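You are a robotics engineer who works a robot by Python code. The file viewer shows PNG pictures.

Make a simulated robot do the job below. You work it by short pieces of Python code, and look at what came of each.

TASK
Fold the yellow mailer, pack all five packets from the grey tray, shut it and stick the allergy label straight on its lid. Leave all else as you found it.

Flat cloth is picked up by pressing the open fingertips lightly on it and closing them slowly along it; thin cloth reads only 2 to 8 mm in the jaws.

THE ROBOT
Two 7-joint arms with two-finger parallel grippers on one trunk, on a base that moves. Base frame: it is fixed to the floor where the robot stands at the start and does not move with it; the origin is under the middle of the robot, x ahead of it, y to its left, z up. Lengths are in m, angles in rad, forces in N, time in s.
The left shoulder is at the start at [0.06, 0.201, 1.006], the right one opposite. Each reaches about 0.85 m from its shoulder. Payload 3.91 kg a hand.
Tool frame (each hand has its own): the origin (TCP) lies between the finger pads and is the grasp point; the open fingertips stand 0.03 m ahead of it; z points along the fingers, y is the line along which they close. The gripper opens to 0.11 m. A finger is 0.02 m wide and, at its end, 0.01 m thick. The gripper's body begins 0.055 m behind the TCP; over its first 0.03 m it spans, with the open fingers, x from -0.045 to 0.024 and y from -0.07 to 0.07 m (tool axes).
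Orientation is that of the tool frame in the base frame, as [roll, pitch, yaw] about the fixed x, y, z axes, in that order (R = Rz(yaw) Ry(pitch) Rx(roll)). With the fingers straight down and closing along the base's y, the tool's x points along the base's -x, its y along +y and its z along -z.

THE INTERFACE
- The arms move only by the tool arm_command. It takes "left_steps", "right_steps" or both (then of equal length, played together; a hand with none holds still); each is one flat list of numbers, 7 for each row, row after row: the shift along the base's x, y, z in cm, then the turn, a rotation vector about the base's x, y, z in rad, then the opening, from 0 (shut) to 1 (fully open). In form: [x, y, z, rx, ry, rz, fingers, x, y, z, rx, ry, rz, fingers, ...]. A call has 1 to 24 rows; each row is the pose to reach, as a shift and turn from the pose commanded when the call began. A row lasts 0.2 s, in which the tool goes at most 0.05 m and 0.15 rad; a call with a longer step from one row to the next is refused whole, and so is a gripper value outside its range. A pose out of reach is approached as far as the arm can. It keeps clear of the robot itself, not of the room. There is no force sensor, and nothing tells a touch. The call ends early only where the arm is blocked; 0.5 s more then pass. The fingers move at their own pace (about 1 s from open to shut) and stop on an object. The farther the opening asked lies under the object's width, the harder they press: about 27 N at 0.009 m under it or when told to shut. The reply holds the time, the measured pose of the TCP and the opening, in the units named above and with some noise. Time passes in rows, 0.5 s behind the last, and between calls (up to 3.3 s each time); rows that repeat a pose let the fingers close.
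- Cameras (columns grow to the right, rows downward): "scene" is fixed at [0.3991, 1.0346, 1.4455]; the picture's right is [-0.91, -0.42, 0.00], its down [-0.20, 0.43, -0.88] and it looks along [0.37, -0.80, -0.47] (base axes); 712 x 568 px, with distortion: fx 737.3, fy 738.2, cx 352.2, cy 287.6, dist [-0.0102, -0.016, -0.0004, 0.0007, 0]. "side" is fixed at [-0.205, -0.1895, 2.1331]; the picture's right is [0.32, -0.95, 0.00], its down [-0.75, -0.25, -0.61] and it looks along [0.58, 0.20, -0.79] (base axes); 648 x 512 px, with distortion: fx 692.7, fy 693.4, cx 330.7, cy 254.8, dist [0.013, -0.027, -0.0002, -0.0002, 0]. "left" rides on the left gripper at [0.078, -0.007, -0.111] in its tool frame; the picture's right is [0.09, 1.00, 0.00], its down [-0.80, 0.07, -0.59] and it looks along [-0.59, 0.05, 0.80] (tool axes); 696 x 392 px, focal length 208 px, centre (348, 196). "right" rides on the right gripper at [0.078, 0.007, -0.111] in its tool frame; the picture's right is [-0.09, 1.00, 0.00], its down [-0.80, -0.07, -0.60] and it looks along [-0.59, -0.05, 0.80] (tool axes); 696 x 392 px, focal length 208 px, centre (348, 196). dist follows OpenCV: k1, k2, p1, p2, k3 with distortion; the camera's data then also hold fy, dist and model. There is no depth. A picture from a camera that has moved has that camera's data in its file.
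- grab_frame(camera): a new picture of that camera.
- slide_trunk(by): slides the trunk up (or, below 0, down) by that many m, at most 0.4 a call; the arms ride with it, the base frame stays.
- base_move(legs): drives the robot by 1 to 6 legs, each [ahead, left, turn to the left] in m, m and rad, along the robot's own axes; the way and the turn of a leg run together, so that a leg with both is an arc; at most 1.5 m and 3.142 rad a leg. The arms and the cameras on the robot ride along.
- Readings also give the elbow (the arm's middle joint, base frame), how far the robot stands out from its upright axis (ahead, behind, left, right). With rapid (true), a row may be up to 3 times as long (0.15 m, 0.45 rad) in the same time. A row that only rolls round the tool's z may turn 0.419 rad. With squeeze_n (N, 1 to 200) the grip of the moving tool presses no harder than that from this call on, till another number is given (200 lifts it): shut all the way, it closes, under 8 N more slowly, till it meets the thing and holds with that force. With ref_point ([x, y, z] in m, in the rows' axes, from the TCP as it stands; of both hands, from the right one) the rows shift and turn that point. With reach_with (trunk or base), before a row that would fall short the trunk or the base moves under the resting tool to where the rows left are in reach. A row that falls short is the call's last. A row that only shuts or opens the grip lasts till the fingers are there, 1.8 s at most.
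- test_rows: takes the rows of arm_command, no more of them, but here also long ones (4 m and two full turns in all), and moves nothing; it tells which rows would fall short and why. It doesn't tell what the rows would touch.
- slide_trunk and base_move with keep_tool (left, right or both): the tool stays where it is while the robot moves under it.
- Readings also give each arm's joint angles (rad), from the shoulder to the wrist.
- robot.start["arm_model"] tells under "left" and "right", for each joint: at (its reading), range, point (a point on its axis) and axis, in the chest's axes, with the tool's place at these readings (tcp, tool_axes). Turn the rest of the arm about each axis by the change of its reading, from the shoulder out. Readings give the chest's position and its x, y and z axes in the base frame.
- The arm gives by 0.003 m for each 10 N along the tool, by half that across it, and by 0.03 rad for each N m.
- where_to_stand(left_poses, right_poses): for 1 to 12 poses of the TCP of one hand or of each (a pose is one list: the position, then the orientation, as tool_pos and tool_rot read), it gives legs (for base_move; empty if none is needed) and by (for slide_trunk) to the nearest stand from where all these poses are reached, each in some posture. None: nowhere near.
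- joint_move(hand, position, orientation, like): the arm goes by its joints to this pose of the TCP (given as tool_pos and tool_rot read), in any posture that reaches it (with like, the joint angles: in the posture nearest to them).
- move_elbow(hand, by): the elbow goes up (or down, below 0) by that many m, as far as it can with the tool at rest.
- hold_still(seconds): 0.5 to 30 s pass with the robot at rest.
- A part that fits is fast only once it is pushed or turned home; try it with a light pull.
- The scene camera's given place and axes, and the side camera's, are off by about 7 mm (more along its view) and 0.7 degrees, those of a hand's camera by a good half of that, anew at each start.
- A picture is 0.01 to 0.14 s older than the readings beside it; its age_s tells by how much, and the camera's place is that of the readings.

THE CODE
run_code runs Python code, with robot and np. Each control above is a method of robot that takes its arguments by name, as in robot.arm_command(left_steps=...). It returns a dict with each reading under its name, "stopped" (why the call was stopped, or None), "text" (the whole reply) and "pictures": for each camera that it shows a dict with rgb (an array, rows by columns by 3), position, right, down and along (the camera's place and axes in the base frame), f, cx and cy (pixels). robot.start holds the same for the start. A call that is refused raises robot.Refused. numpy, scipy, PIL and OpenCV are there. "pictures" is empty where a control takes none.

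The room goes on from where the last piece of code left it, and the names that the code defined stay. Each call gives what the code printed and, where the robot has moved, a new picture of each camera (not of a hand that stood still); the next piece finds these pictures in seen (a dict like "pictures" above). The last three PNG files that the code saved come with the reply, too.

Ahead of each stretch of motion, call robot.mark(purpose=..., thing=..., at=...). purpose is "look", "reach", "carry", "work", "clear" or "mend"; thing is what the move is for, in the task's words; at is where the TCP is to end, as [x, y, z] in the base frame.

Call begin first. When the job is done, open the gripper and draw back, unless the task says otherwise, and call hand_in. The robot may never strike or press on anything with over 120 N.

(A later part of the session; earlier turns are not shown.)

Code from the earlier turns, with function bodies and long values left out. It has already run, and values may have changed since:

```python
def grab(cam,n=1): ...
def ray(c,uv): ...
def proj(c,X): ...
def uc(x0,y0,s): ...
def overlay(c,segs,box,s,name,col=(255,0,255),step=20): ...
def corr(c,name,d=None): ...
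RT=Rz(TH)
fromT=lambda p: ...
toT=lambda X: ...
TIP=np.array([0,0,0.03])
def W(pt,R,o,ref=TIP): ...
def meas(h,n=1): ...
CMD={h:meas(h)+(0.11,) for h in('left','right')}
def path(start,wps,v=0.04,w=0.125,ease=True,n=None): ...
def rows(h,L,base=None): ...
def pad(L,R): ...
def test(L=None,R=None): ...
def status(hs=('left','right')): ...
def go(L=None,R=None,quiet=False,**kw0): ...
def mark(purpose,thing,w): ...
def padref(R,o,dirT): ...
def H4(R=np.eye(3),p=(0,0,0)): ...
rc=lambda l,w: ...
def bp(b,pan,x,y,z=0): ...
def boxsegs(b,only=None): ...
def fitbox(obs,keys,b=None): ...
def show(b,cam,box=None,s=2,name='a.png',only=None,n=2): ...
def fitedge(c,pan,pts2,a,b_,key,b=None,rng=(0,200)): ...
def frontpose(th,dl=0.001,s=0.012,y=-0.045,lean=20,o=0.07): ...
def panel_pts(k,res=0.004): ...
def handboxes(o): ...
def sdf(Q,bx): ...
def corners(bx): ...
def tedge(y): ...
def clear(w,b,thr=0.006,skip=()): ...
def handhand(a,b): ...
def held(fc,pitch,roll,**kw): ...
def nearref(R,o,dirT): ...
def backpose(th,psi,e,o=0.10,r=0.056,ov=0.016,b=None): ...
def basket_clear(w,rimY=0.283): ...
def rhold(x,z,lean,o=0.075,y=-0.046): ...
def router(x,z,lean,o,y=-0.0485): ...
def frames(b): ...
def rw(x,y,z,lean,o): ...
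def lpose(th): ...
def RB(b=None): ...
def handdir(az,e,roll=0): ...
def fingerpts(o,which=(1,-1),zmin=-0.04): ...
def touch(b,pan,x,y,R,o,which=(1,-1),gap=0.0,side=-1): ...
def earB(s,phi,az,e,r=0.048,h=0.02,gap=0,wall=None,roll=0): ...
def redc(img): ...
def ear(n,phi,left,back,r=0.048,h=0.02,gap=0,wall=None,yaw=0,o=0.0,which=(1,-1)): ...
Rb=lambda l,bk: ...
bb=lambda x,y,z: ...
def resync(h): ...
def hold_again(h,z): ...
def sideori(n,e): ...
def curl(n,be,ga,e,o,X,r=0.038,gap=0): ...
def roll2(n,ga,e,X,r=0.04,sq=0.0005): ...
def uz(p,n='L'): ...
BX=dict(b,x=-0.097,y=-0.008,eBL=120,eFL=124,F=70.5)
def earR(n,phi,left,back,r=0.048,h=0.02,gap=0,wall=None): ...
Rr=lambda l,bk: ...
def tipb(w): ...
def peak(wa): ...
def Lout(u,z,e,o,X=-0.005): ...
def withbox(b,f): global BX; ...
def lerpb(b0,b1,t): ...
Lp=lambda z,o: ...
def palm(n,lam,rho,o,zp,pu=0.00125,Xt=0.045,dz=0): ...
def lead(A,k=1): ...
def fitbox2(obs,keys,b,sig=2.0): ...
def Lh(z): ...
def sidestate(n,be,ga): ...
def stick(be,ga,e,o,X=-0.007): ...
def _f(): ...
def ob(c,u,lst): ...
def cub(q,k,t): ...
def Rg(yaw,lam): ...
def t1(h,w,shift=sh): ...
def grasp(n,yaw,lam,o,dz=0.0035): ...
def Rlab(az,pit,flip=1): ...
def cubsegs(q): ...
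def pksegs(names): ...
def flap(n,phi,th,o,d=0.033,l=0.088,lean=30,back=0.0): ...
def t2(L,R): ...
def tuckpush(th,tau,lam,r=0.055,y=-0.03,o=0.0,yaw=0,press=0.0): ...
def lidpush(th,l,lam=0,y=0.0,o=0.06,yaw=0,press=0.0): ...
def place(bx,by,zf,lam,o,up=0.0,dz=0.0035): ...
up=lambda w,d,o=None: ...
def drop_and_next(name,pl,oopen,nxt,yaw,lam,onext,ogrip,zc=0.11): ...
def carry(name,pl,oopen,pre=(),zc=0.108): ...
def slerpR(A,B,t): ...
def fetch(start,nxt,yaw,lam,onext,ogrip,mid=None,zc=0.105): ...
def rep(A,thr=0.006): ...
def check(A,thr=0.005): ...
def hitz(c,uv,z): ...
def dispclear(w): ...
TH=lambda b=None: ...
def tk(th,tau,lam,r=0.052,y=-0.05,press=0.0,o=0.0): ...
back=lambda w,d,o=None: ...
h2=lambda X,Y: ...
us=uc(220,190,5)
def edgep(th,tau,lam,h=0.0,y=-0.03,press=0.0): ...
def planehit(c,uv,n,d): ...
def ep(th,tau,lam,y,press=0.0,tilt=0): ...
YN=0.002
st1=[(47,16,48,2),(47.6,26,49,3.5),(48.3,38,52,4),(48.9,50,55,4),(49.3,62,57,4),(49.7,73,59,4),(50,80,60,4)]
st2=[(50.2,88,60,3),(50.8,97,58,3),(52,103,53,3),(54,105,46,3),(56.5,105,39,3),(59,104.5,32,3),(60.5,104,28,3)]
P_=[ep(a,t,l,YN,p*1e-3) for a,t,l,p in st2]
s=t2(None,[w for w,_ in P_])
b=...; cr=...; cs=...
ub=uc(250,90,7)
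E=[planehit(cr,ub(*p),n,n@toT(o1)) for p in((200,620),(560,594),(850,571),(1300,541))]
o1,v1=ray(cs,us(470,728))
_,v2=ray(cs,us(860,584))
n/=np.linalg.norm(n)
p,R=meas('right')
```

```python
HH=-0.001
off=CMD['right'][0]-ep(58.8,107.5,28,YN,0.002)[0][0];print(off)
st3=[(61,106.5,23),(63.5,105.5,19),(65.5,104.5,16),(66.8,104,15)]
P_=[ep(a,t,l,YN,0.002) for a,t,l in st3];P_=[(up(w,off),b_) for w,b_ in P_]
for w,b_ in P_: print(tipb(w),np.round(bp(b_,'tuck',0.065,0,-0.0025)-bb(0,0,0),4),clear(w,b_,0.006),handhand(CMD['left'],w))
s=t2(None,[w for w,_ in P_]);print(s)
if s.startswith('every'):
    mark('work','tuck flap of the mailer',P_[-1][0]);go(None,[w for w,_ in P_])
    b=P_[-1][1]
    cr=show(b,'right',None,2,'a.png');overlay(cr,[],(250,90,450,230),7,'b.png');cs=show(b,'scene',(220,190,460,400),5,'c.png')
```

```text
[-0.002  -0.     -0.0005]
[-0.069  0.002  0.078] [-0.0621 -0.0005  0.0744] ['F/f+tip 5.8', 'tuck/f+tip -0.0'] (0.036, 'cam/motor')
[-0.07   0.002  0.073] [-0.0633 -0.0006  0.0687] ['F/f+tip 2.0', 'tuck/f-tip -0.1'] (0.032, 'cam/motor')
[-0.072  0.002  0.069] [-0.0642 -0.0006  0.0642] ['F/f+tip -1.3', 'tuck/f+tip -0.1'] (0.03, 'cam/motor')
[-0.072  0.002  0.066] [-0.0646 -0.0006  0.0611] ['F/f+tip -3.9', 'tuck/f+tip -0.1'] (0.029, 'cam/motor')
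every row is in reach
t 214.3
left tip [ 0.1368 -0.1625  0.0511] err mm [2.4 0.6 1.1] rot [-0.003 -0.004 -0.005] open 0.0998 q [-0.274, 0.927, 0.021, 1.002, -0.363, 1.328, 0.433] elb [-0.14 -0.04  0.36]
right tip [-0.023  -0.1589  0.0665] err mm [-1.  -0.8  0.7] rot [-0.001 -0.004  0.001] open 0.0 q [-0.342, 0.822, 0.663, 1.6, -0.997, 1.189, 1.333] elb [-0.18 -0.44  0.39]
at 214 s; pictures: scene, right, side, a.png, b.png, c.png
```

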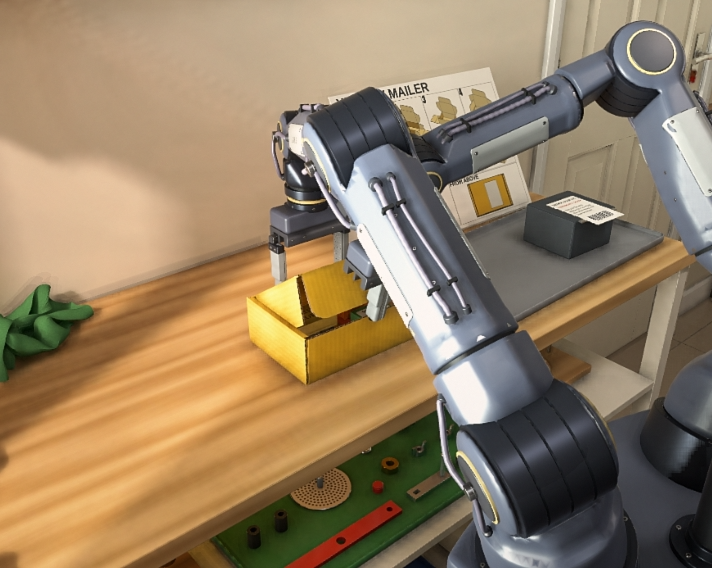

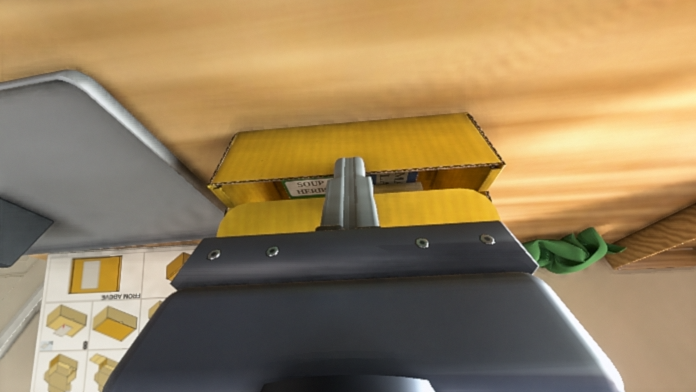

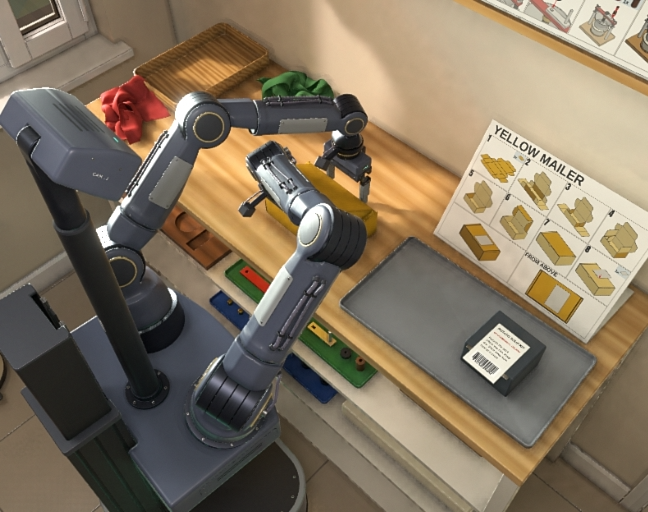

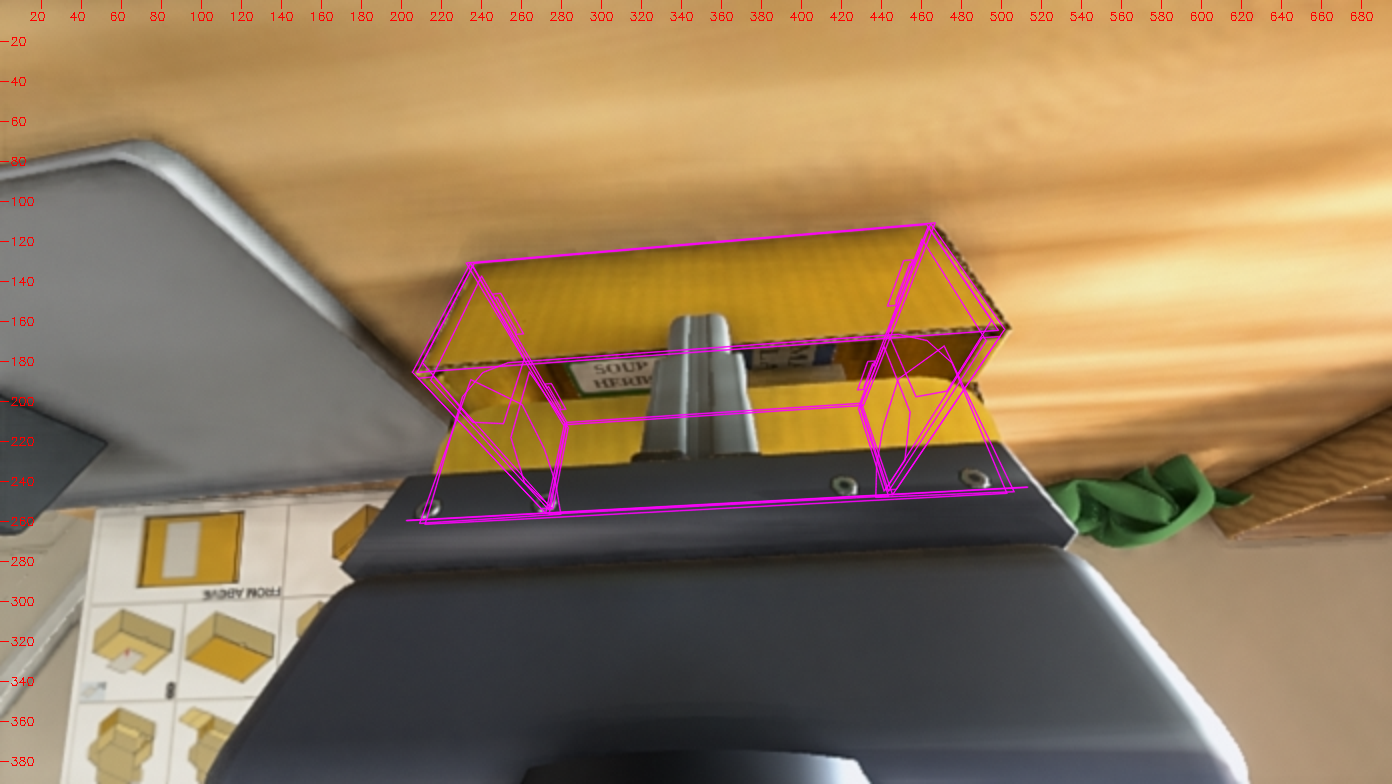

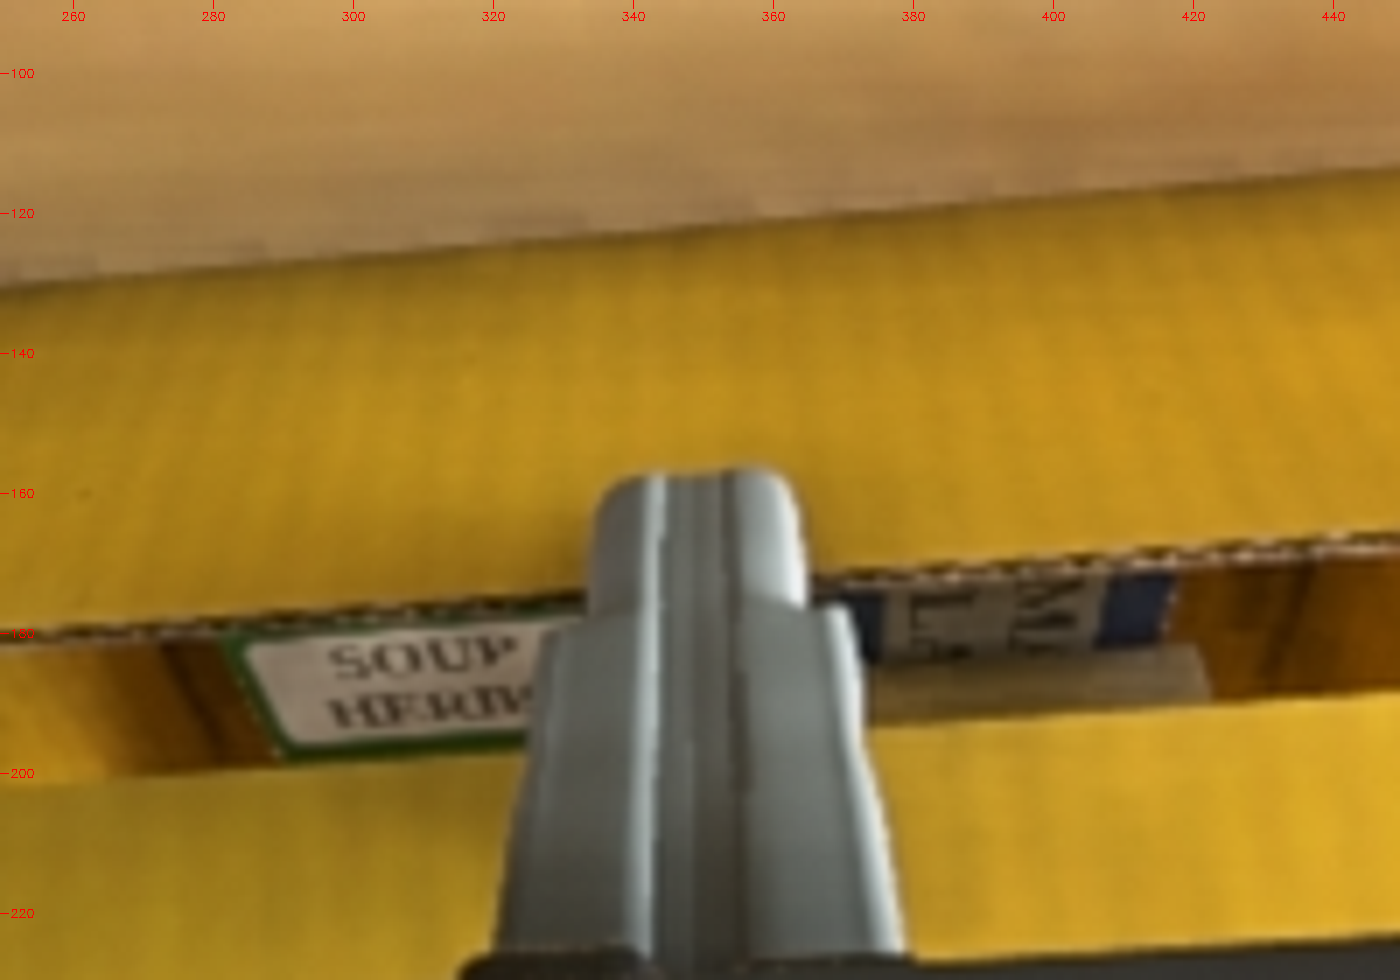

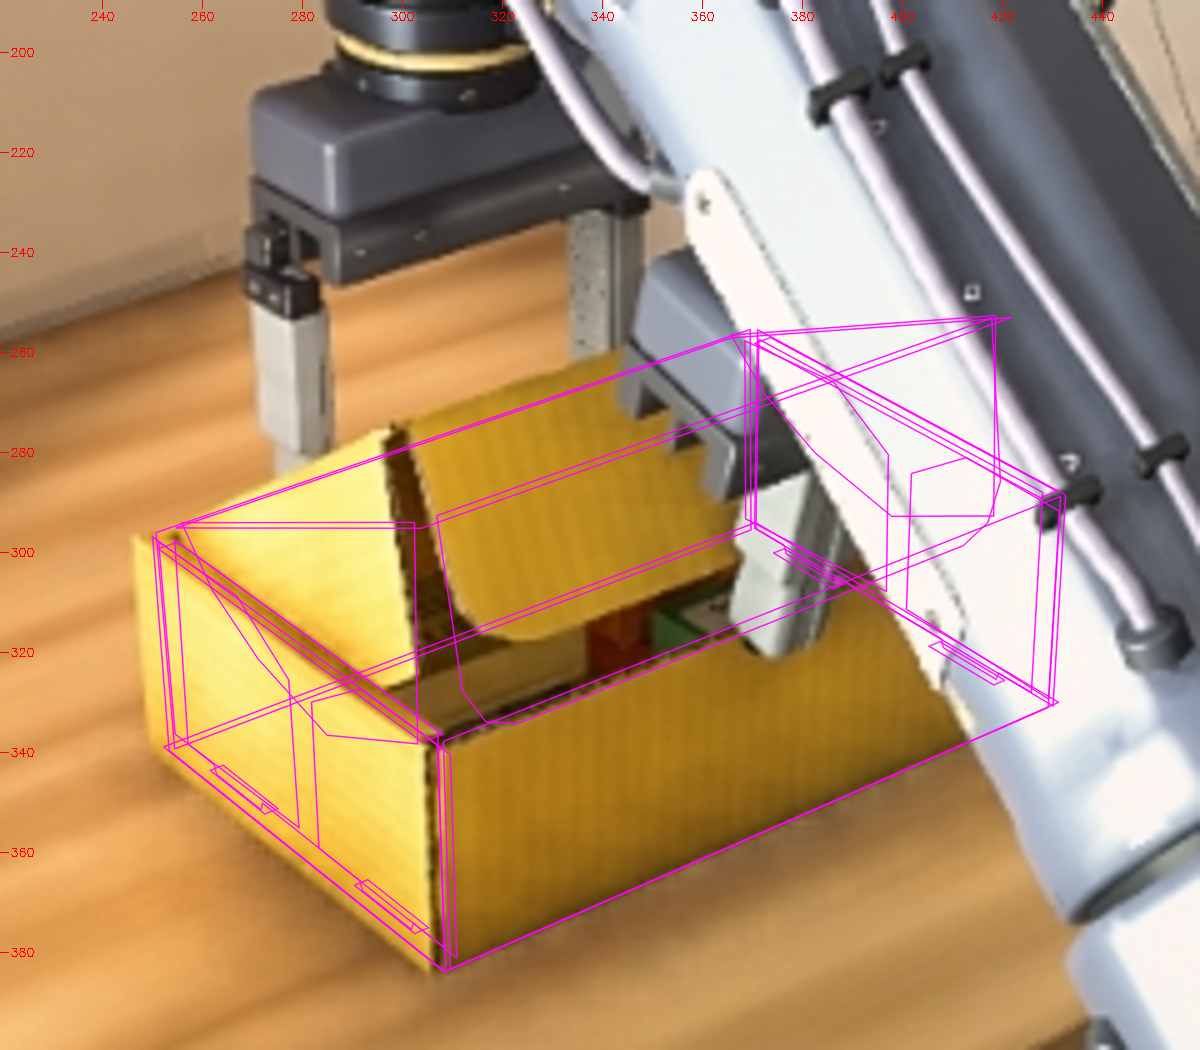

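```python
def lp(th,l,lam,press,y=-0.005,o=0.10):
    b=dict(BX,lid=th+90-BX['B']);F=frames(b)['lid'];R=RB()@Rg(0,lam);n=F[:3,2]
    return W((F@[l,y,-0.0025+press,1])[:3],R,o,TIP+[0.01*(1 if R[:,0]@n>=-0.02 else -1),0,0]),b
l0=CMD['left'];print(tipb(l0))
LA=[up(l0,0.009),up(l0,0.019)]+[lp(a,l,la,0.0035,y=float(tipb(l0)[1]))[0] for a,l,la in((56.5,0.005,-3),(56.5,0.017,-7),(56.5,0.030,-11),(57,0.040,-12))]
r0=CMD['right'];r1=up(r0,RB()@[0.005,0,0])
for w in LA: print(tipb(w),handhand(w,r1))
LB=[lp(a,0.04,-12,0.004,y=float(tipb(l0)[1]))[0] for a in (61,65,69,73,76)]
for w in LB: print(tipb(w),handhand(w,r1))
s=t2(LA+LB,[r1]*(len(LA)+len(LB)));print(s)
if s.startswith('every'):
    mark('work','lid of the mailer',LA[-1]);go(LA,[up(r0,RB()@[0.003,0,0]),r1])
    b=dict(BX,lid=59,tuck=103)
    cr=show(b,'right',None,2,'a.png');cl=show(b,'left',None,2,'b.png');cs=show(b,'scene',(220,190,460,400),5,'c.png')
```

```text
[ 0.084 -0.004  0.05 ]
[ 0.084 -0.004  0.059] (0.027, 'cam/motor')
[ 0.084 -0.004  0.069] (0.029, 'cam/motor')
[ 0.078 -0.004  0.071] (0.033, 'cam/motor')
[ 0.068 -0.004  0.077] (0.037, 'cam/motor')
[ 0.057 -0.004  0.084] (0.044, 'cam/motor')
[ 0.049 -0.004  0.089] (0.041, 'cam/joint')
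[ 0.047 -0.004  0.086] (0.04, 'cam/joint')
[ 0.046 -0.004  0.083] (0.039, 'cam/joint')
[ 0.045 -0.004  0.08 ] (0.037, 'cam/motor')
[ 0.045 -0.004  0.078] (0.034, 'cam/motor')
[ 0.044 -0.004  0.076] (0.032, 'cam/motor')
every row is in reach
t 216.0
left tip [ 0.0986 -0.1619  0.0903] err mm [-0.6  1.2  1.7] rot [-0.001  0.003 -0.   ] open 0.0997 q [-0.278, 0.949, 0.044, 0.848, -0.288, 1.655, 0.4] elb [-0.14 -0.04  0.36]
right tip [-0.0175 -0.1599  0.0666] err mm [-0.4 -1.8  0.8] rot [-0.001 -0.007 -0.001] open 0.0 q [-0.342, 0.829, 0.66, 1.587, -1.0, 1.189, 1.323] elb [-0.18 -0.44  0.39]
at 216 s; pictures: scene, right, left, side, a.png, b.png, c.png
```

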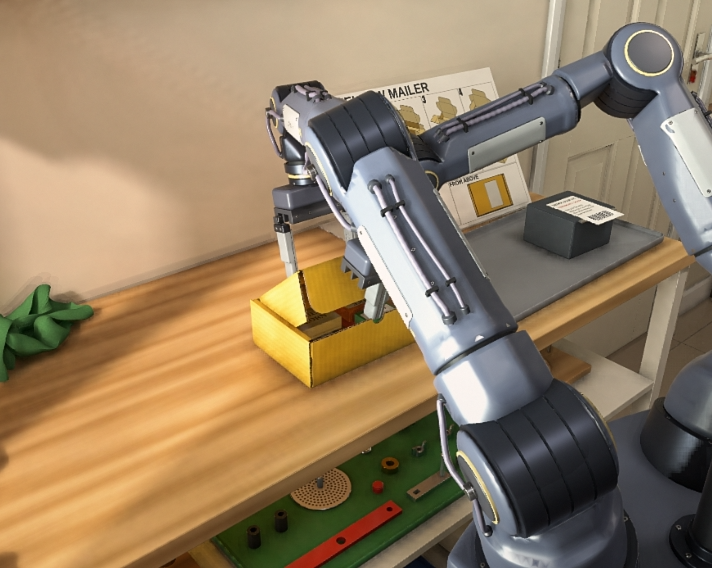

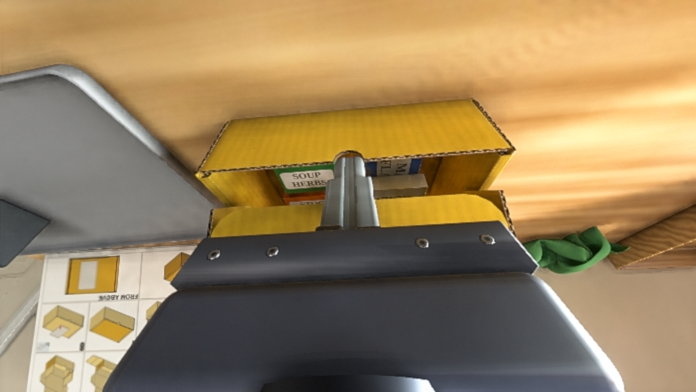

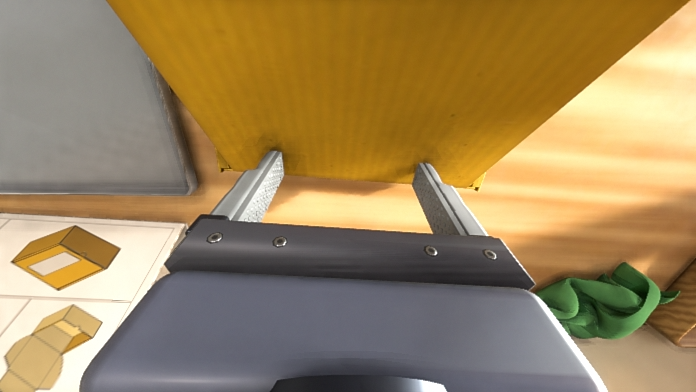

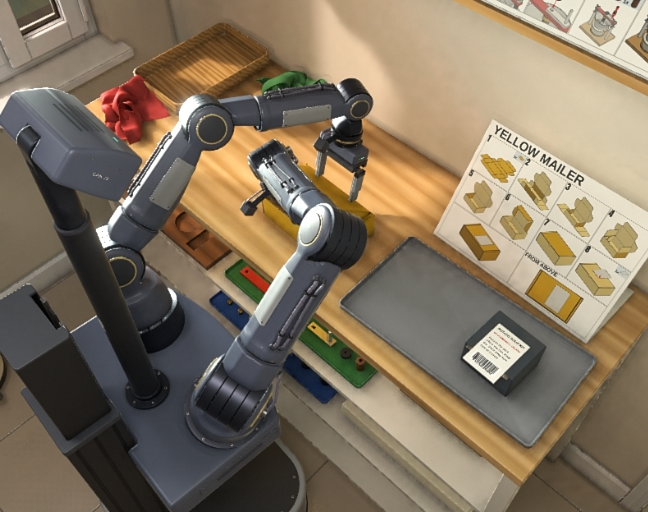

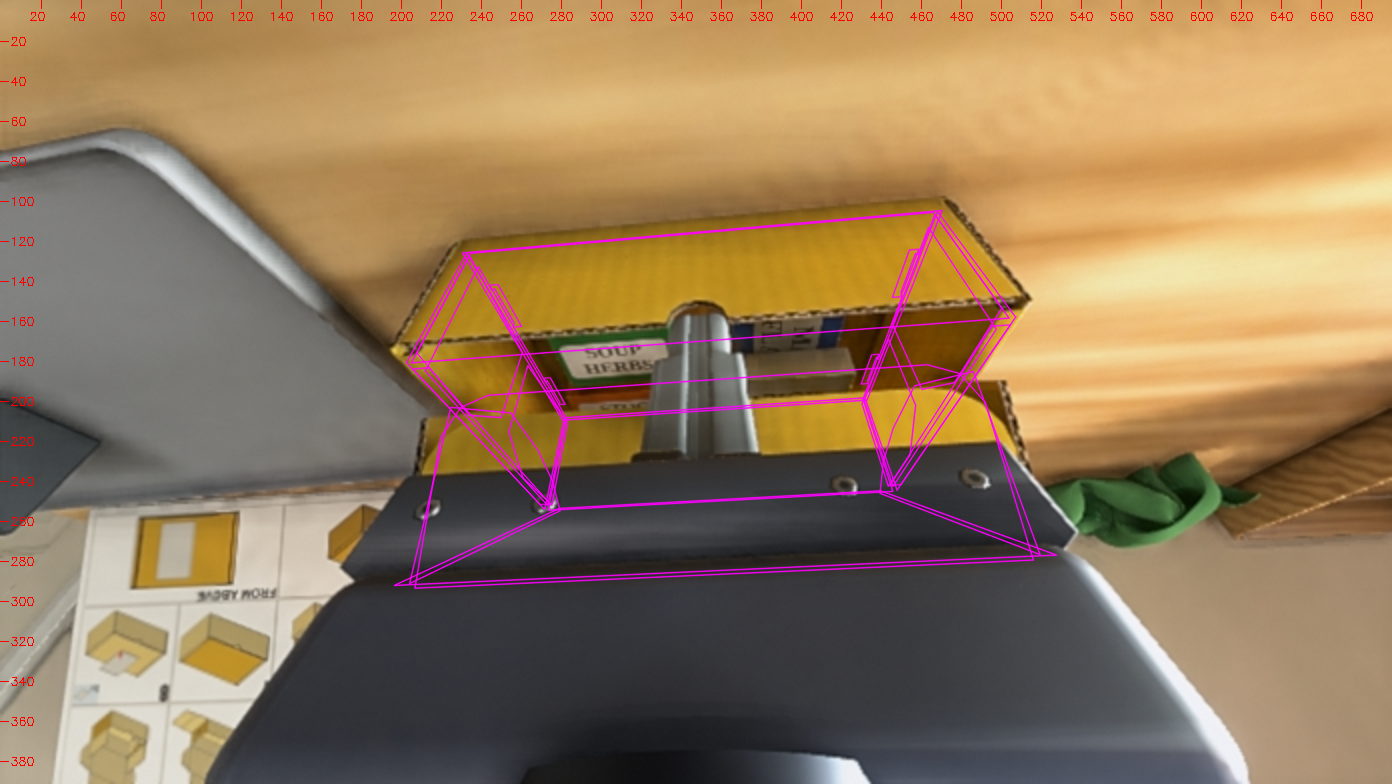

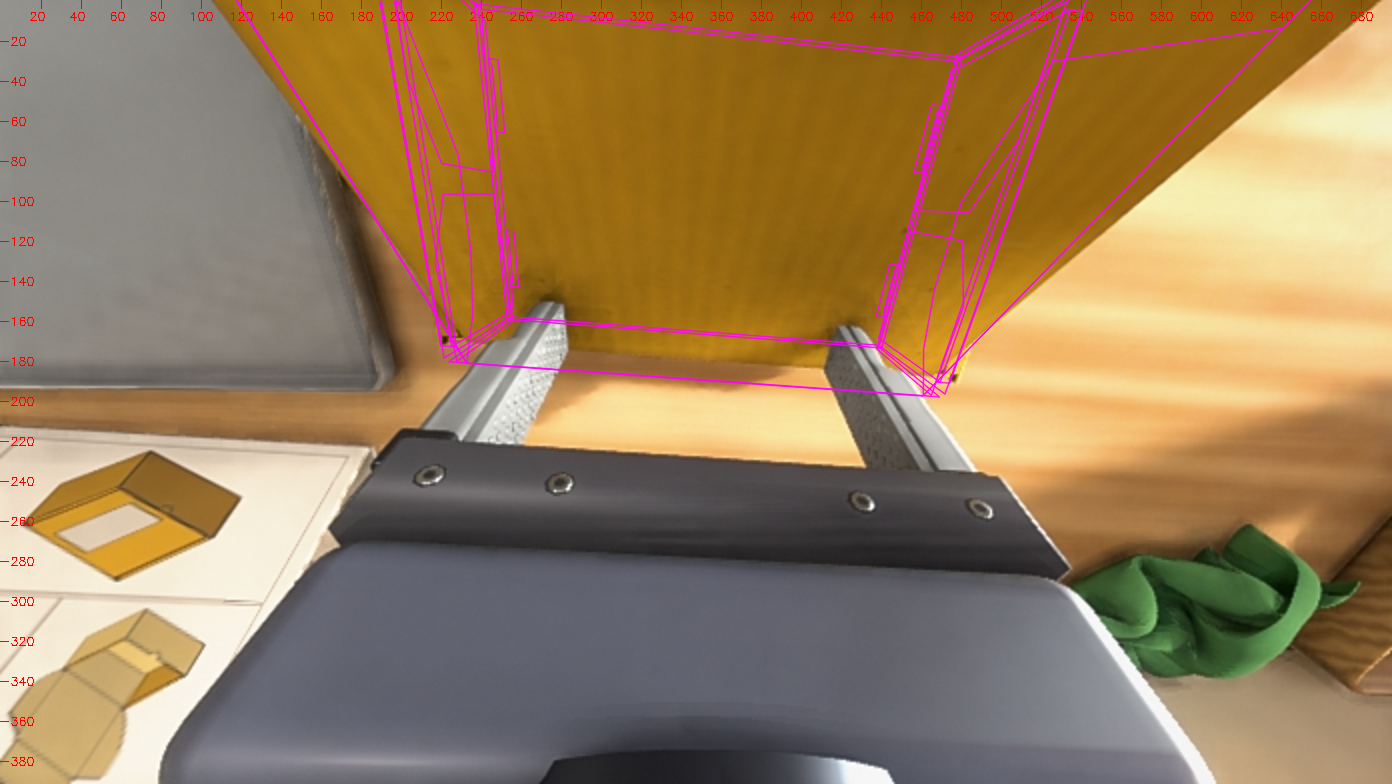

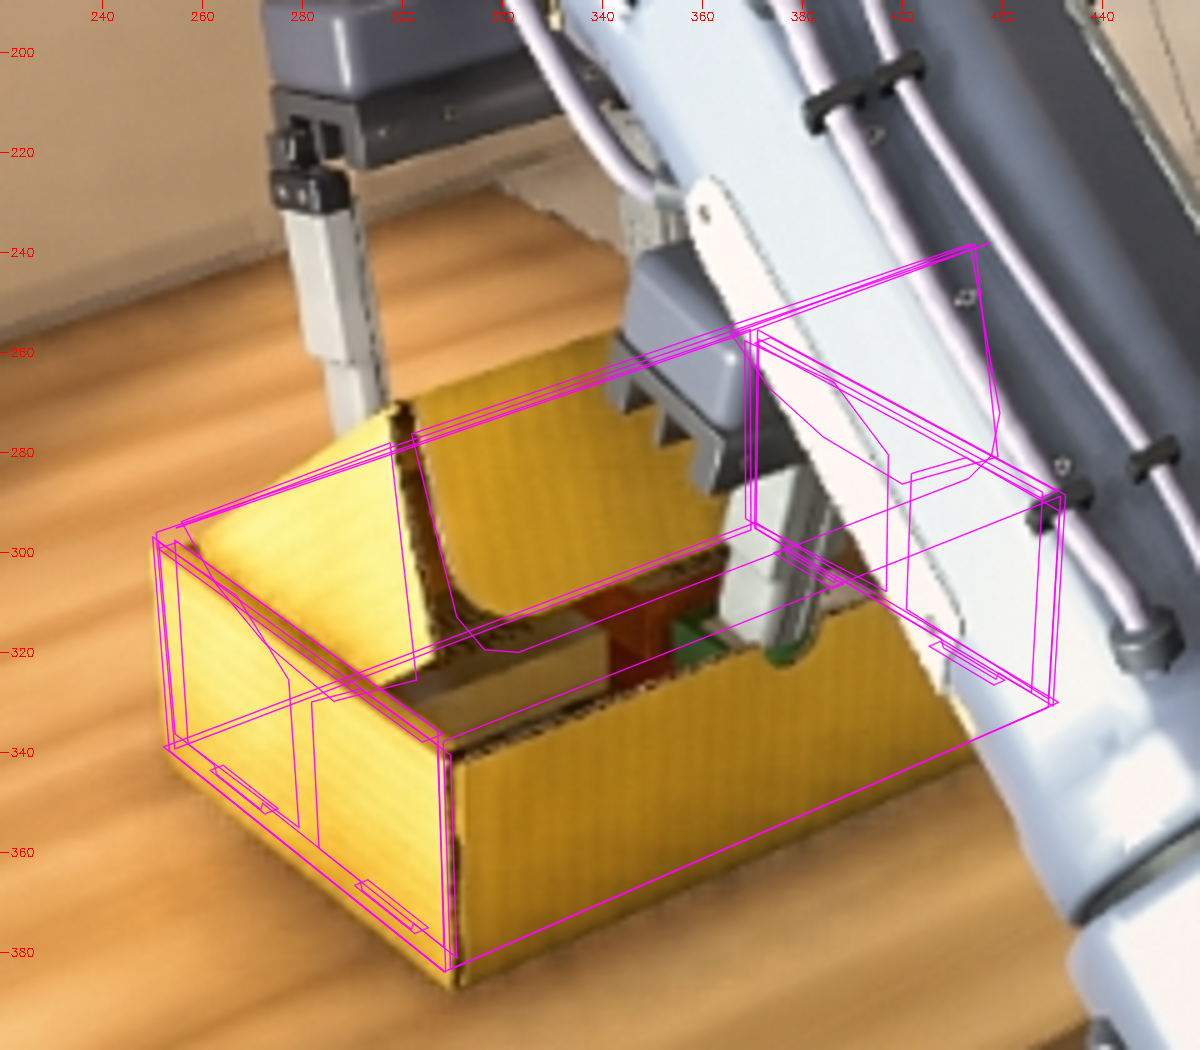

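```python
obs=[(cr,('F',0.072,0.112,-0.0025),h2(396,346)),(cr,('F',0.072,-0.112,-0.0025),h2(1026,294)),(cr,('F',0.0,0.112,-0.0025),h2(460,240)),(cr,('F',0.0,-0.112,-0.0025),h2(945,198)),
 (cr,('tuck',0.065,-0.075,-0.0025),h2(510,414)),(cr,('tuck',0.065,0.075,-0.0025),h2(900,390)),
 (cl,('B',0.072,-0.04,-0.0025),h2(600,352)),(cl,('B',0.072,0.04,-0.0025),h2(785,365)),
 (cs,('lid',0.138,0.103,-0.0025),us(394,404)),(cs,('base',-0.0735,0.114,-0.0025),us(456,992)),(cs,('tuck',0.065,0.075,-0.0025),us(525,615))]
b=fitbox2(obs,['x','y','yaw','lid','tuck'],dict(BX,x=0.04,lid=55,tuck=110));print(TH(b))
print('edge',bp(b,'tuck',0.065,0,-0.0025)-bp(b,'base',0,0,0))
print(clear(meas('left')+(0.1,),b,0.01),clear(meas('right')+(0,),b,0.01))
overlay(cr,boxsegs(b),(180,80,530,250),4,'a.png');overlay(cs,boxsegs(b),(220,190,460,400),5,'c.png')
```

```text
{'x': (0.0456, 0.6), 'y': (-0.1608, 1.0), 'yaw': (0.3057, 0.3), 'lid': (55.7839, 0.3), 'tuck': (117.4433, 1.0)} 
off [ 1.9 -1.  -1.3 -7.7  0.3 -0.4] res [-0.9  0.7 -0.2  3.3 -0.1 -1.3 -0.2 -1.3 -0.1  0.6  4.  -0.2  2.1  0.1 -0.8  0.4  0.6  1.2  0.3 -1.  -1.8  0. ]
54.31482670698992
edge [-0.0488 -0.0003  0.0871]
['lid/f+tip -0.9'] ['F/f+tip -3.3', 'tuck/f-tip 9.3']
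at 216 s; pictures: a.png, c.png
```

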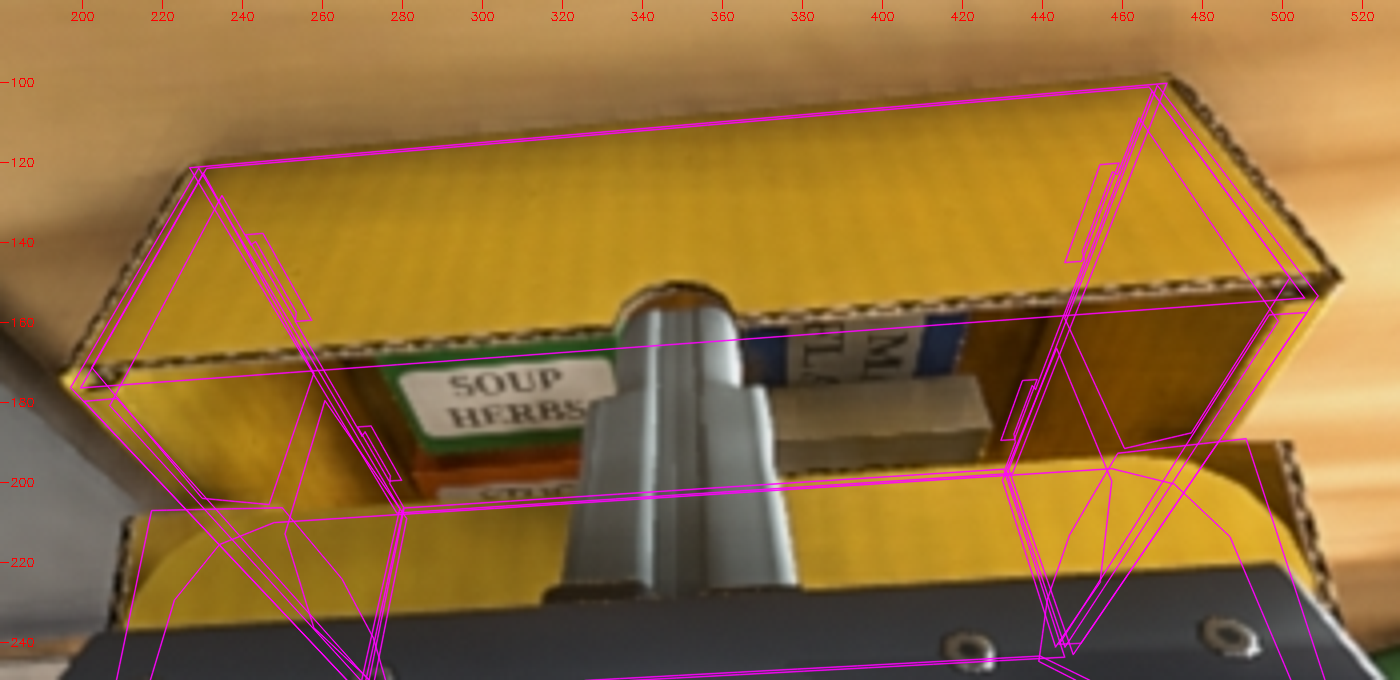

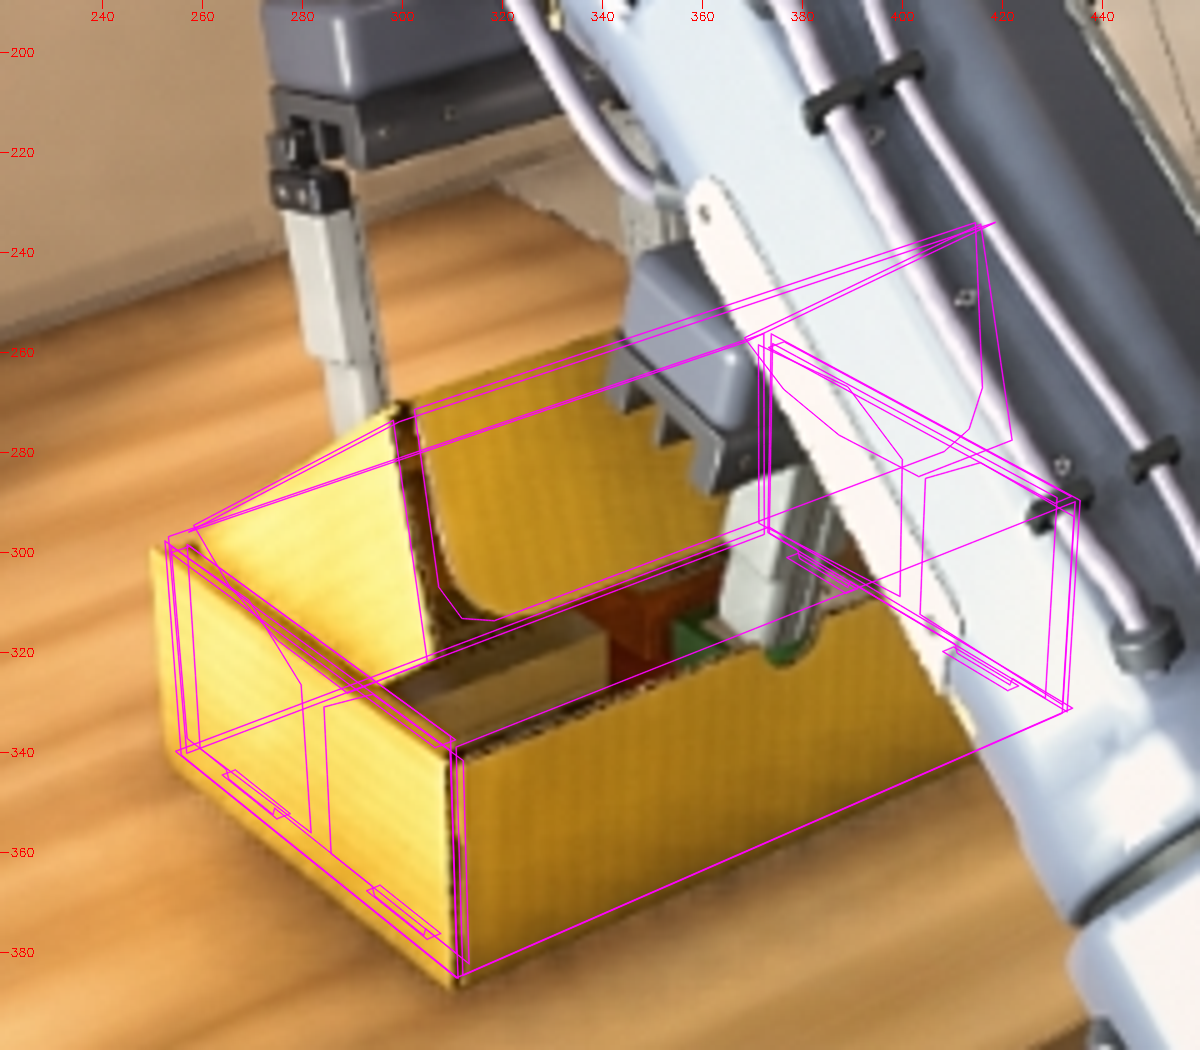

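```python
b=fitbox2(obs[:4]+obs[6:10],['x','y','yaw','lid'],dict(BX,x=0.04,lid=55,tuck=110),sig=0.7);print(TH(b))
for ta in (106,110,114):
    b['tuck']=ta;print(ta,np.round(bp(b,'tuck',0.065,0,-0.0025)-bp(b,'base',0,0,0),4),proj(cr,fromT(bp(b,'tuck',0.065,0,-0.0025))),clear(meas('right')+(0,),b,0.01))
print(clear(meas('left')+(0.1,),b,0.01))
b['tuck']=110
overlay(cr,boxsegs(b),(180,80,530,250),4,'a.png');overlay(cl,boxsegs(b),(100,0,696,220),2,'b.png');overlay(cs,boxsegs(b),(220,190,460,400),5,'c.png')
```

```text
{'x': (0.0447, 0.5), 'y': (-0.1605, 0.6), 'yaw': (0.1602, 0.2), 'lid': (54.7414, 0.4)} 
off [ 1.3  0.1 -0.7 -5.9  0.1  0. ] res [-2.1  0.5  0.4  3.5 -1.  -1.5 -0.  -1.1  2.8  0.8  0.1  1.3 -0.3  0.1  0.1 -0.2]
53.27228329452697
106 [-0.0609 -0.0002  0.0929] [[349.4663 197.5672]] ['F/f+tip -2.4', 'tuck/f-tip -2.0']
110 [-0.0567 -0.0002  0.0914] [[349.8425 199.5165]] ['F/f+tip -2.4', 'tuck/f-tip 1.8']
114 [-0.0523 -0.0001  0.0901] [[350.2181 201.7677]] ['F/f+tip -2.4', 'tuck/f-tip 5.7']
['lid/f+tip -1.4']
at 216 s; pictures: a.png, b.png, c.png
```

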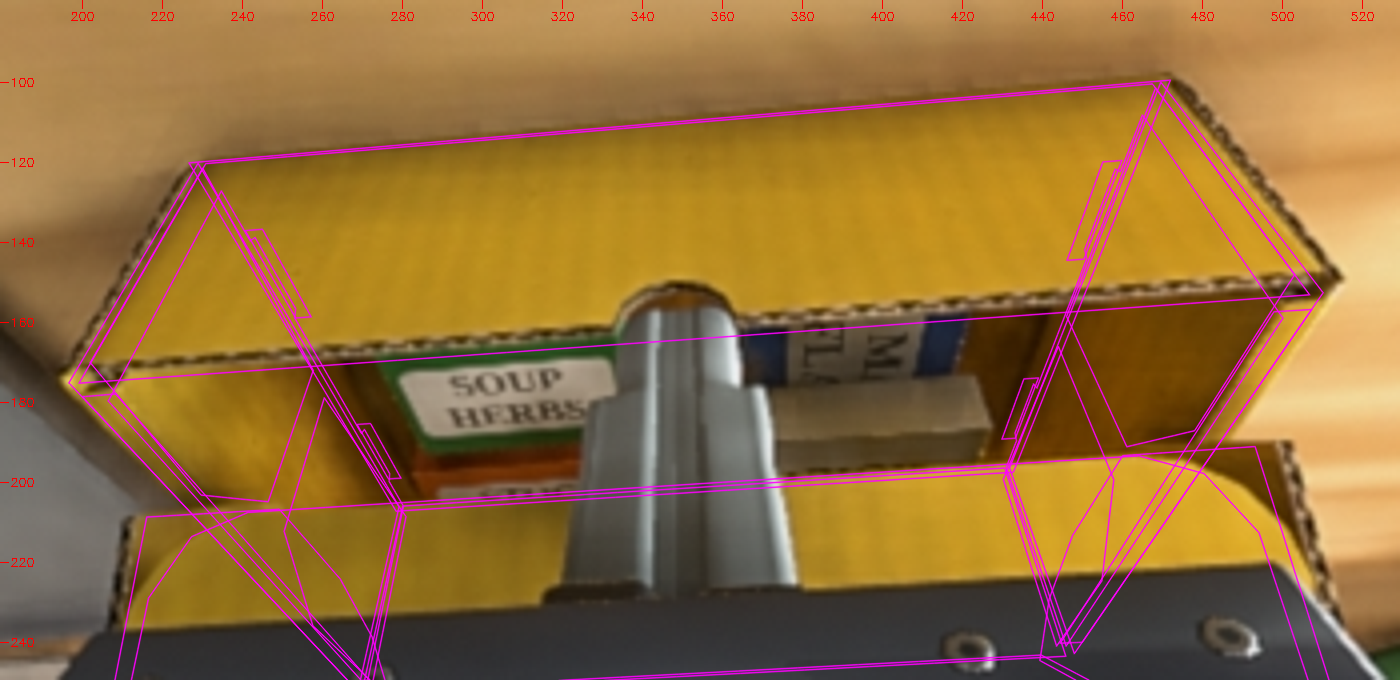

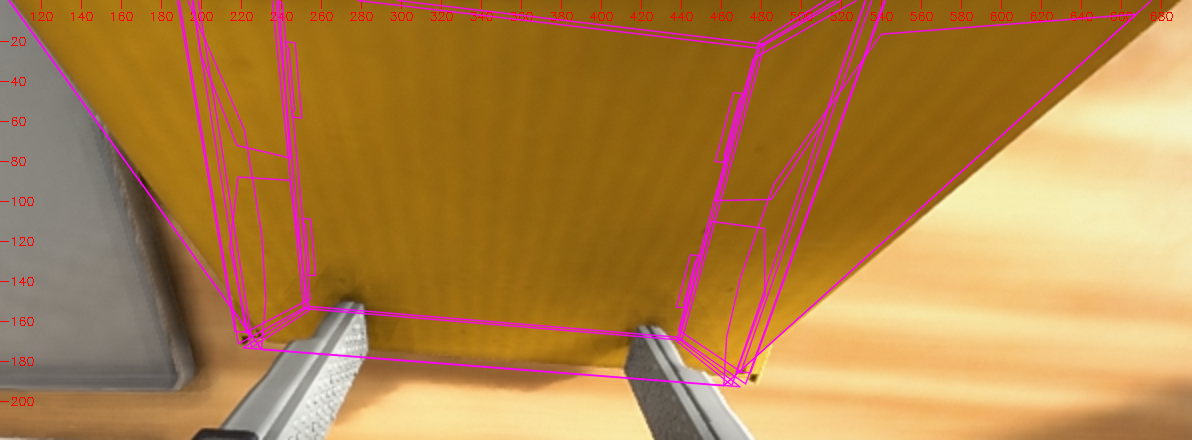

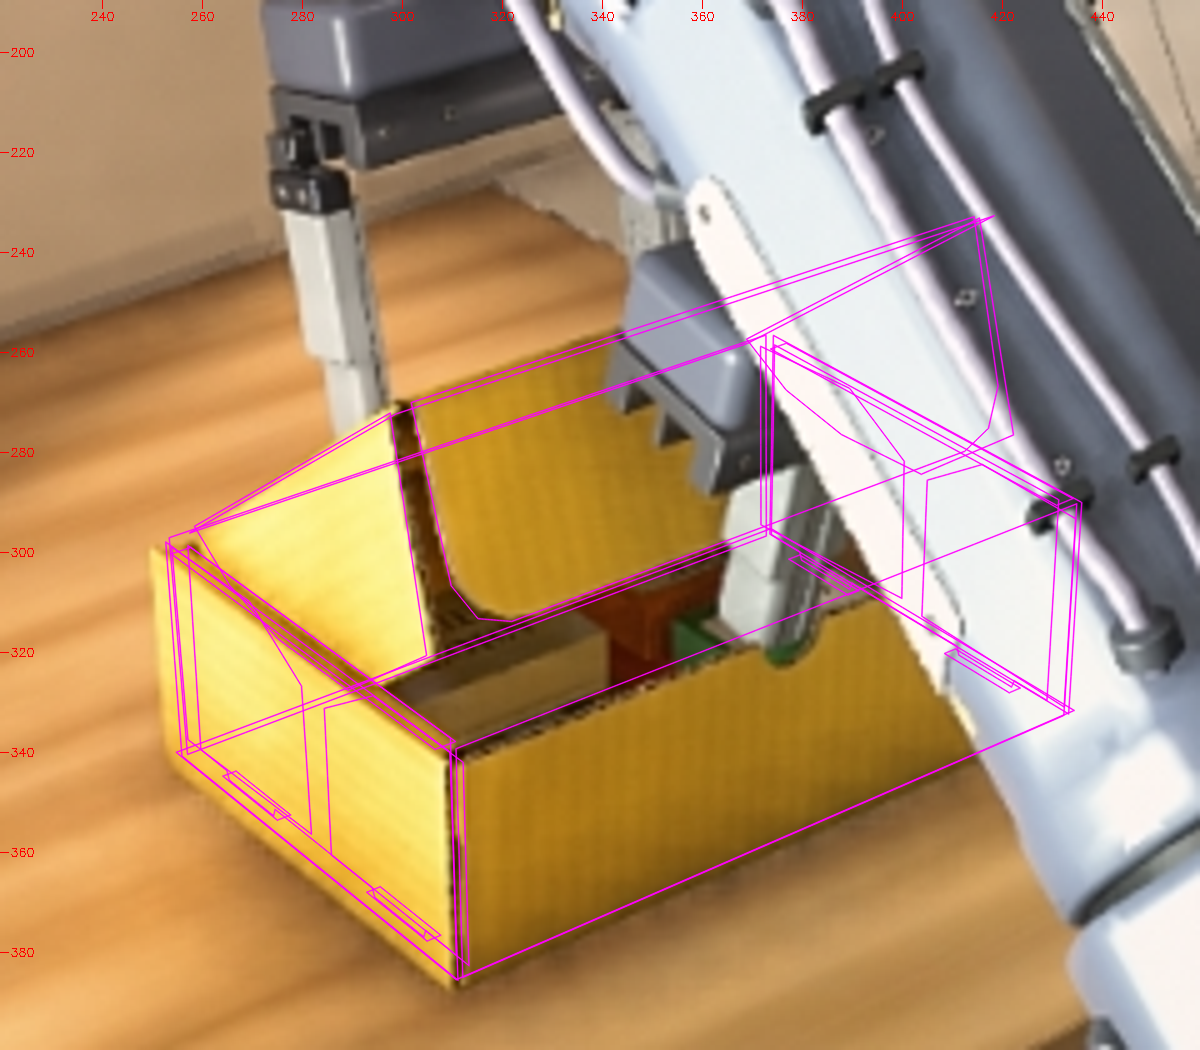

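```python
BX.update(x=0.0408,y=-0.1605,yaw=0.2,lid=54+90-BX['B'],tuck=110)
yl=float(tipb(CMD['left'])[1]);r0=CMD['right'];r1=up(r0,RB()@[-0.007,0,0])
LA=[lp(54,l,la,p*1e-3,y=yl)[0] for l,la,p in((0.037,-13,1.5),(0.05,-16,1),(0.064,-19,1),(0.07,-20,1))]
LB=[lp(a,0.07,-20,0.004,y=yl)[0] for a in (56,60,64,68,71)]
print(tipb(CMD['left']))
for w in LA+LB: print(tipb(w),handhand(w,r1))
s=t2(LA+LB,[r1]*9);print(s)
if s.startswith('every'):
    mark('work','lid of the mailer',LA[-1]);go(LA,[up(r0,RB()@[-0.003,0,0]),up(r0,RB()@[-0.006,0,0]),r1])
    b=dict(BX,tuck=103)
    cr=corr(grab('right',2),'right');overlay(cr,boxsegs(b),(180,80,530,250),4,'a.png');cs=show(b,'scene',(220,190,460,400),5,'c.png')
```

```text
[ 0.058 -0.003  0.089]
[ 0.054 -0.003  0.09 ] (0.045, 'cam/joint')
[ 0.043 -0.003  0.098] (0.04, 'cam/joint')
[ 0.032 -0.003  0.105] (0.036, 'cam/joint')
[ 0.027 -0.003  0.109] (0.034, 'cam/joint')
[ 0.024 -0.003  0.104] (0.03, 'cam/joint')
[ 0.021 -0.003  0.1  ] (0.028, 'cam/joint')
[ 0.019 -0.003  0.096] (0.027, 'cam/joint')
[ 0.017 -0.003  0.091] (0.027, 'cam/joint')
[ 0.016 -0.003  0.087] (0.027, 'cam/joint')
every row is in reach
t 217.2
left tip [ 0.0682 -0.1635  0.1111] err mm [ 0.7 -0.1  2.5] rot [-0.    -0.004  0.   ] open 0.0997 q [-0.283, 0.942, 0.058, 0.829, -0.243, 1.806, 0.408] elb [-0.14 -0.04  0.36]
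right tip [-0.0253 -0.1587  0.0663] err mm [-1.2 -0.6  0.4] rot [ 0.    -0.006 -0.   ] open 0.0 q [-0.346, 0.819, 0.661, 1.607, -0.995, 1.185, 1.339] elb [-0.18 -0.44  0.39]
at 217 s; pictures: scene, right, left, side, a.png, c.png
```

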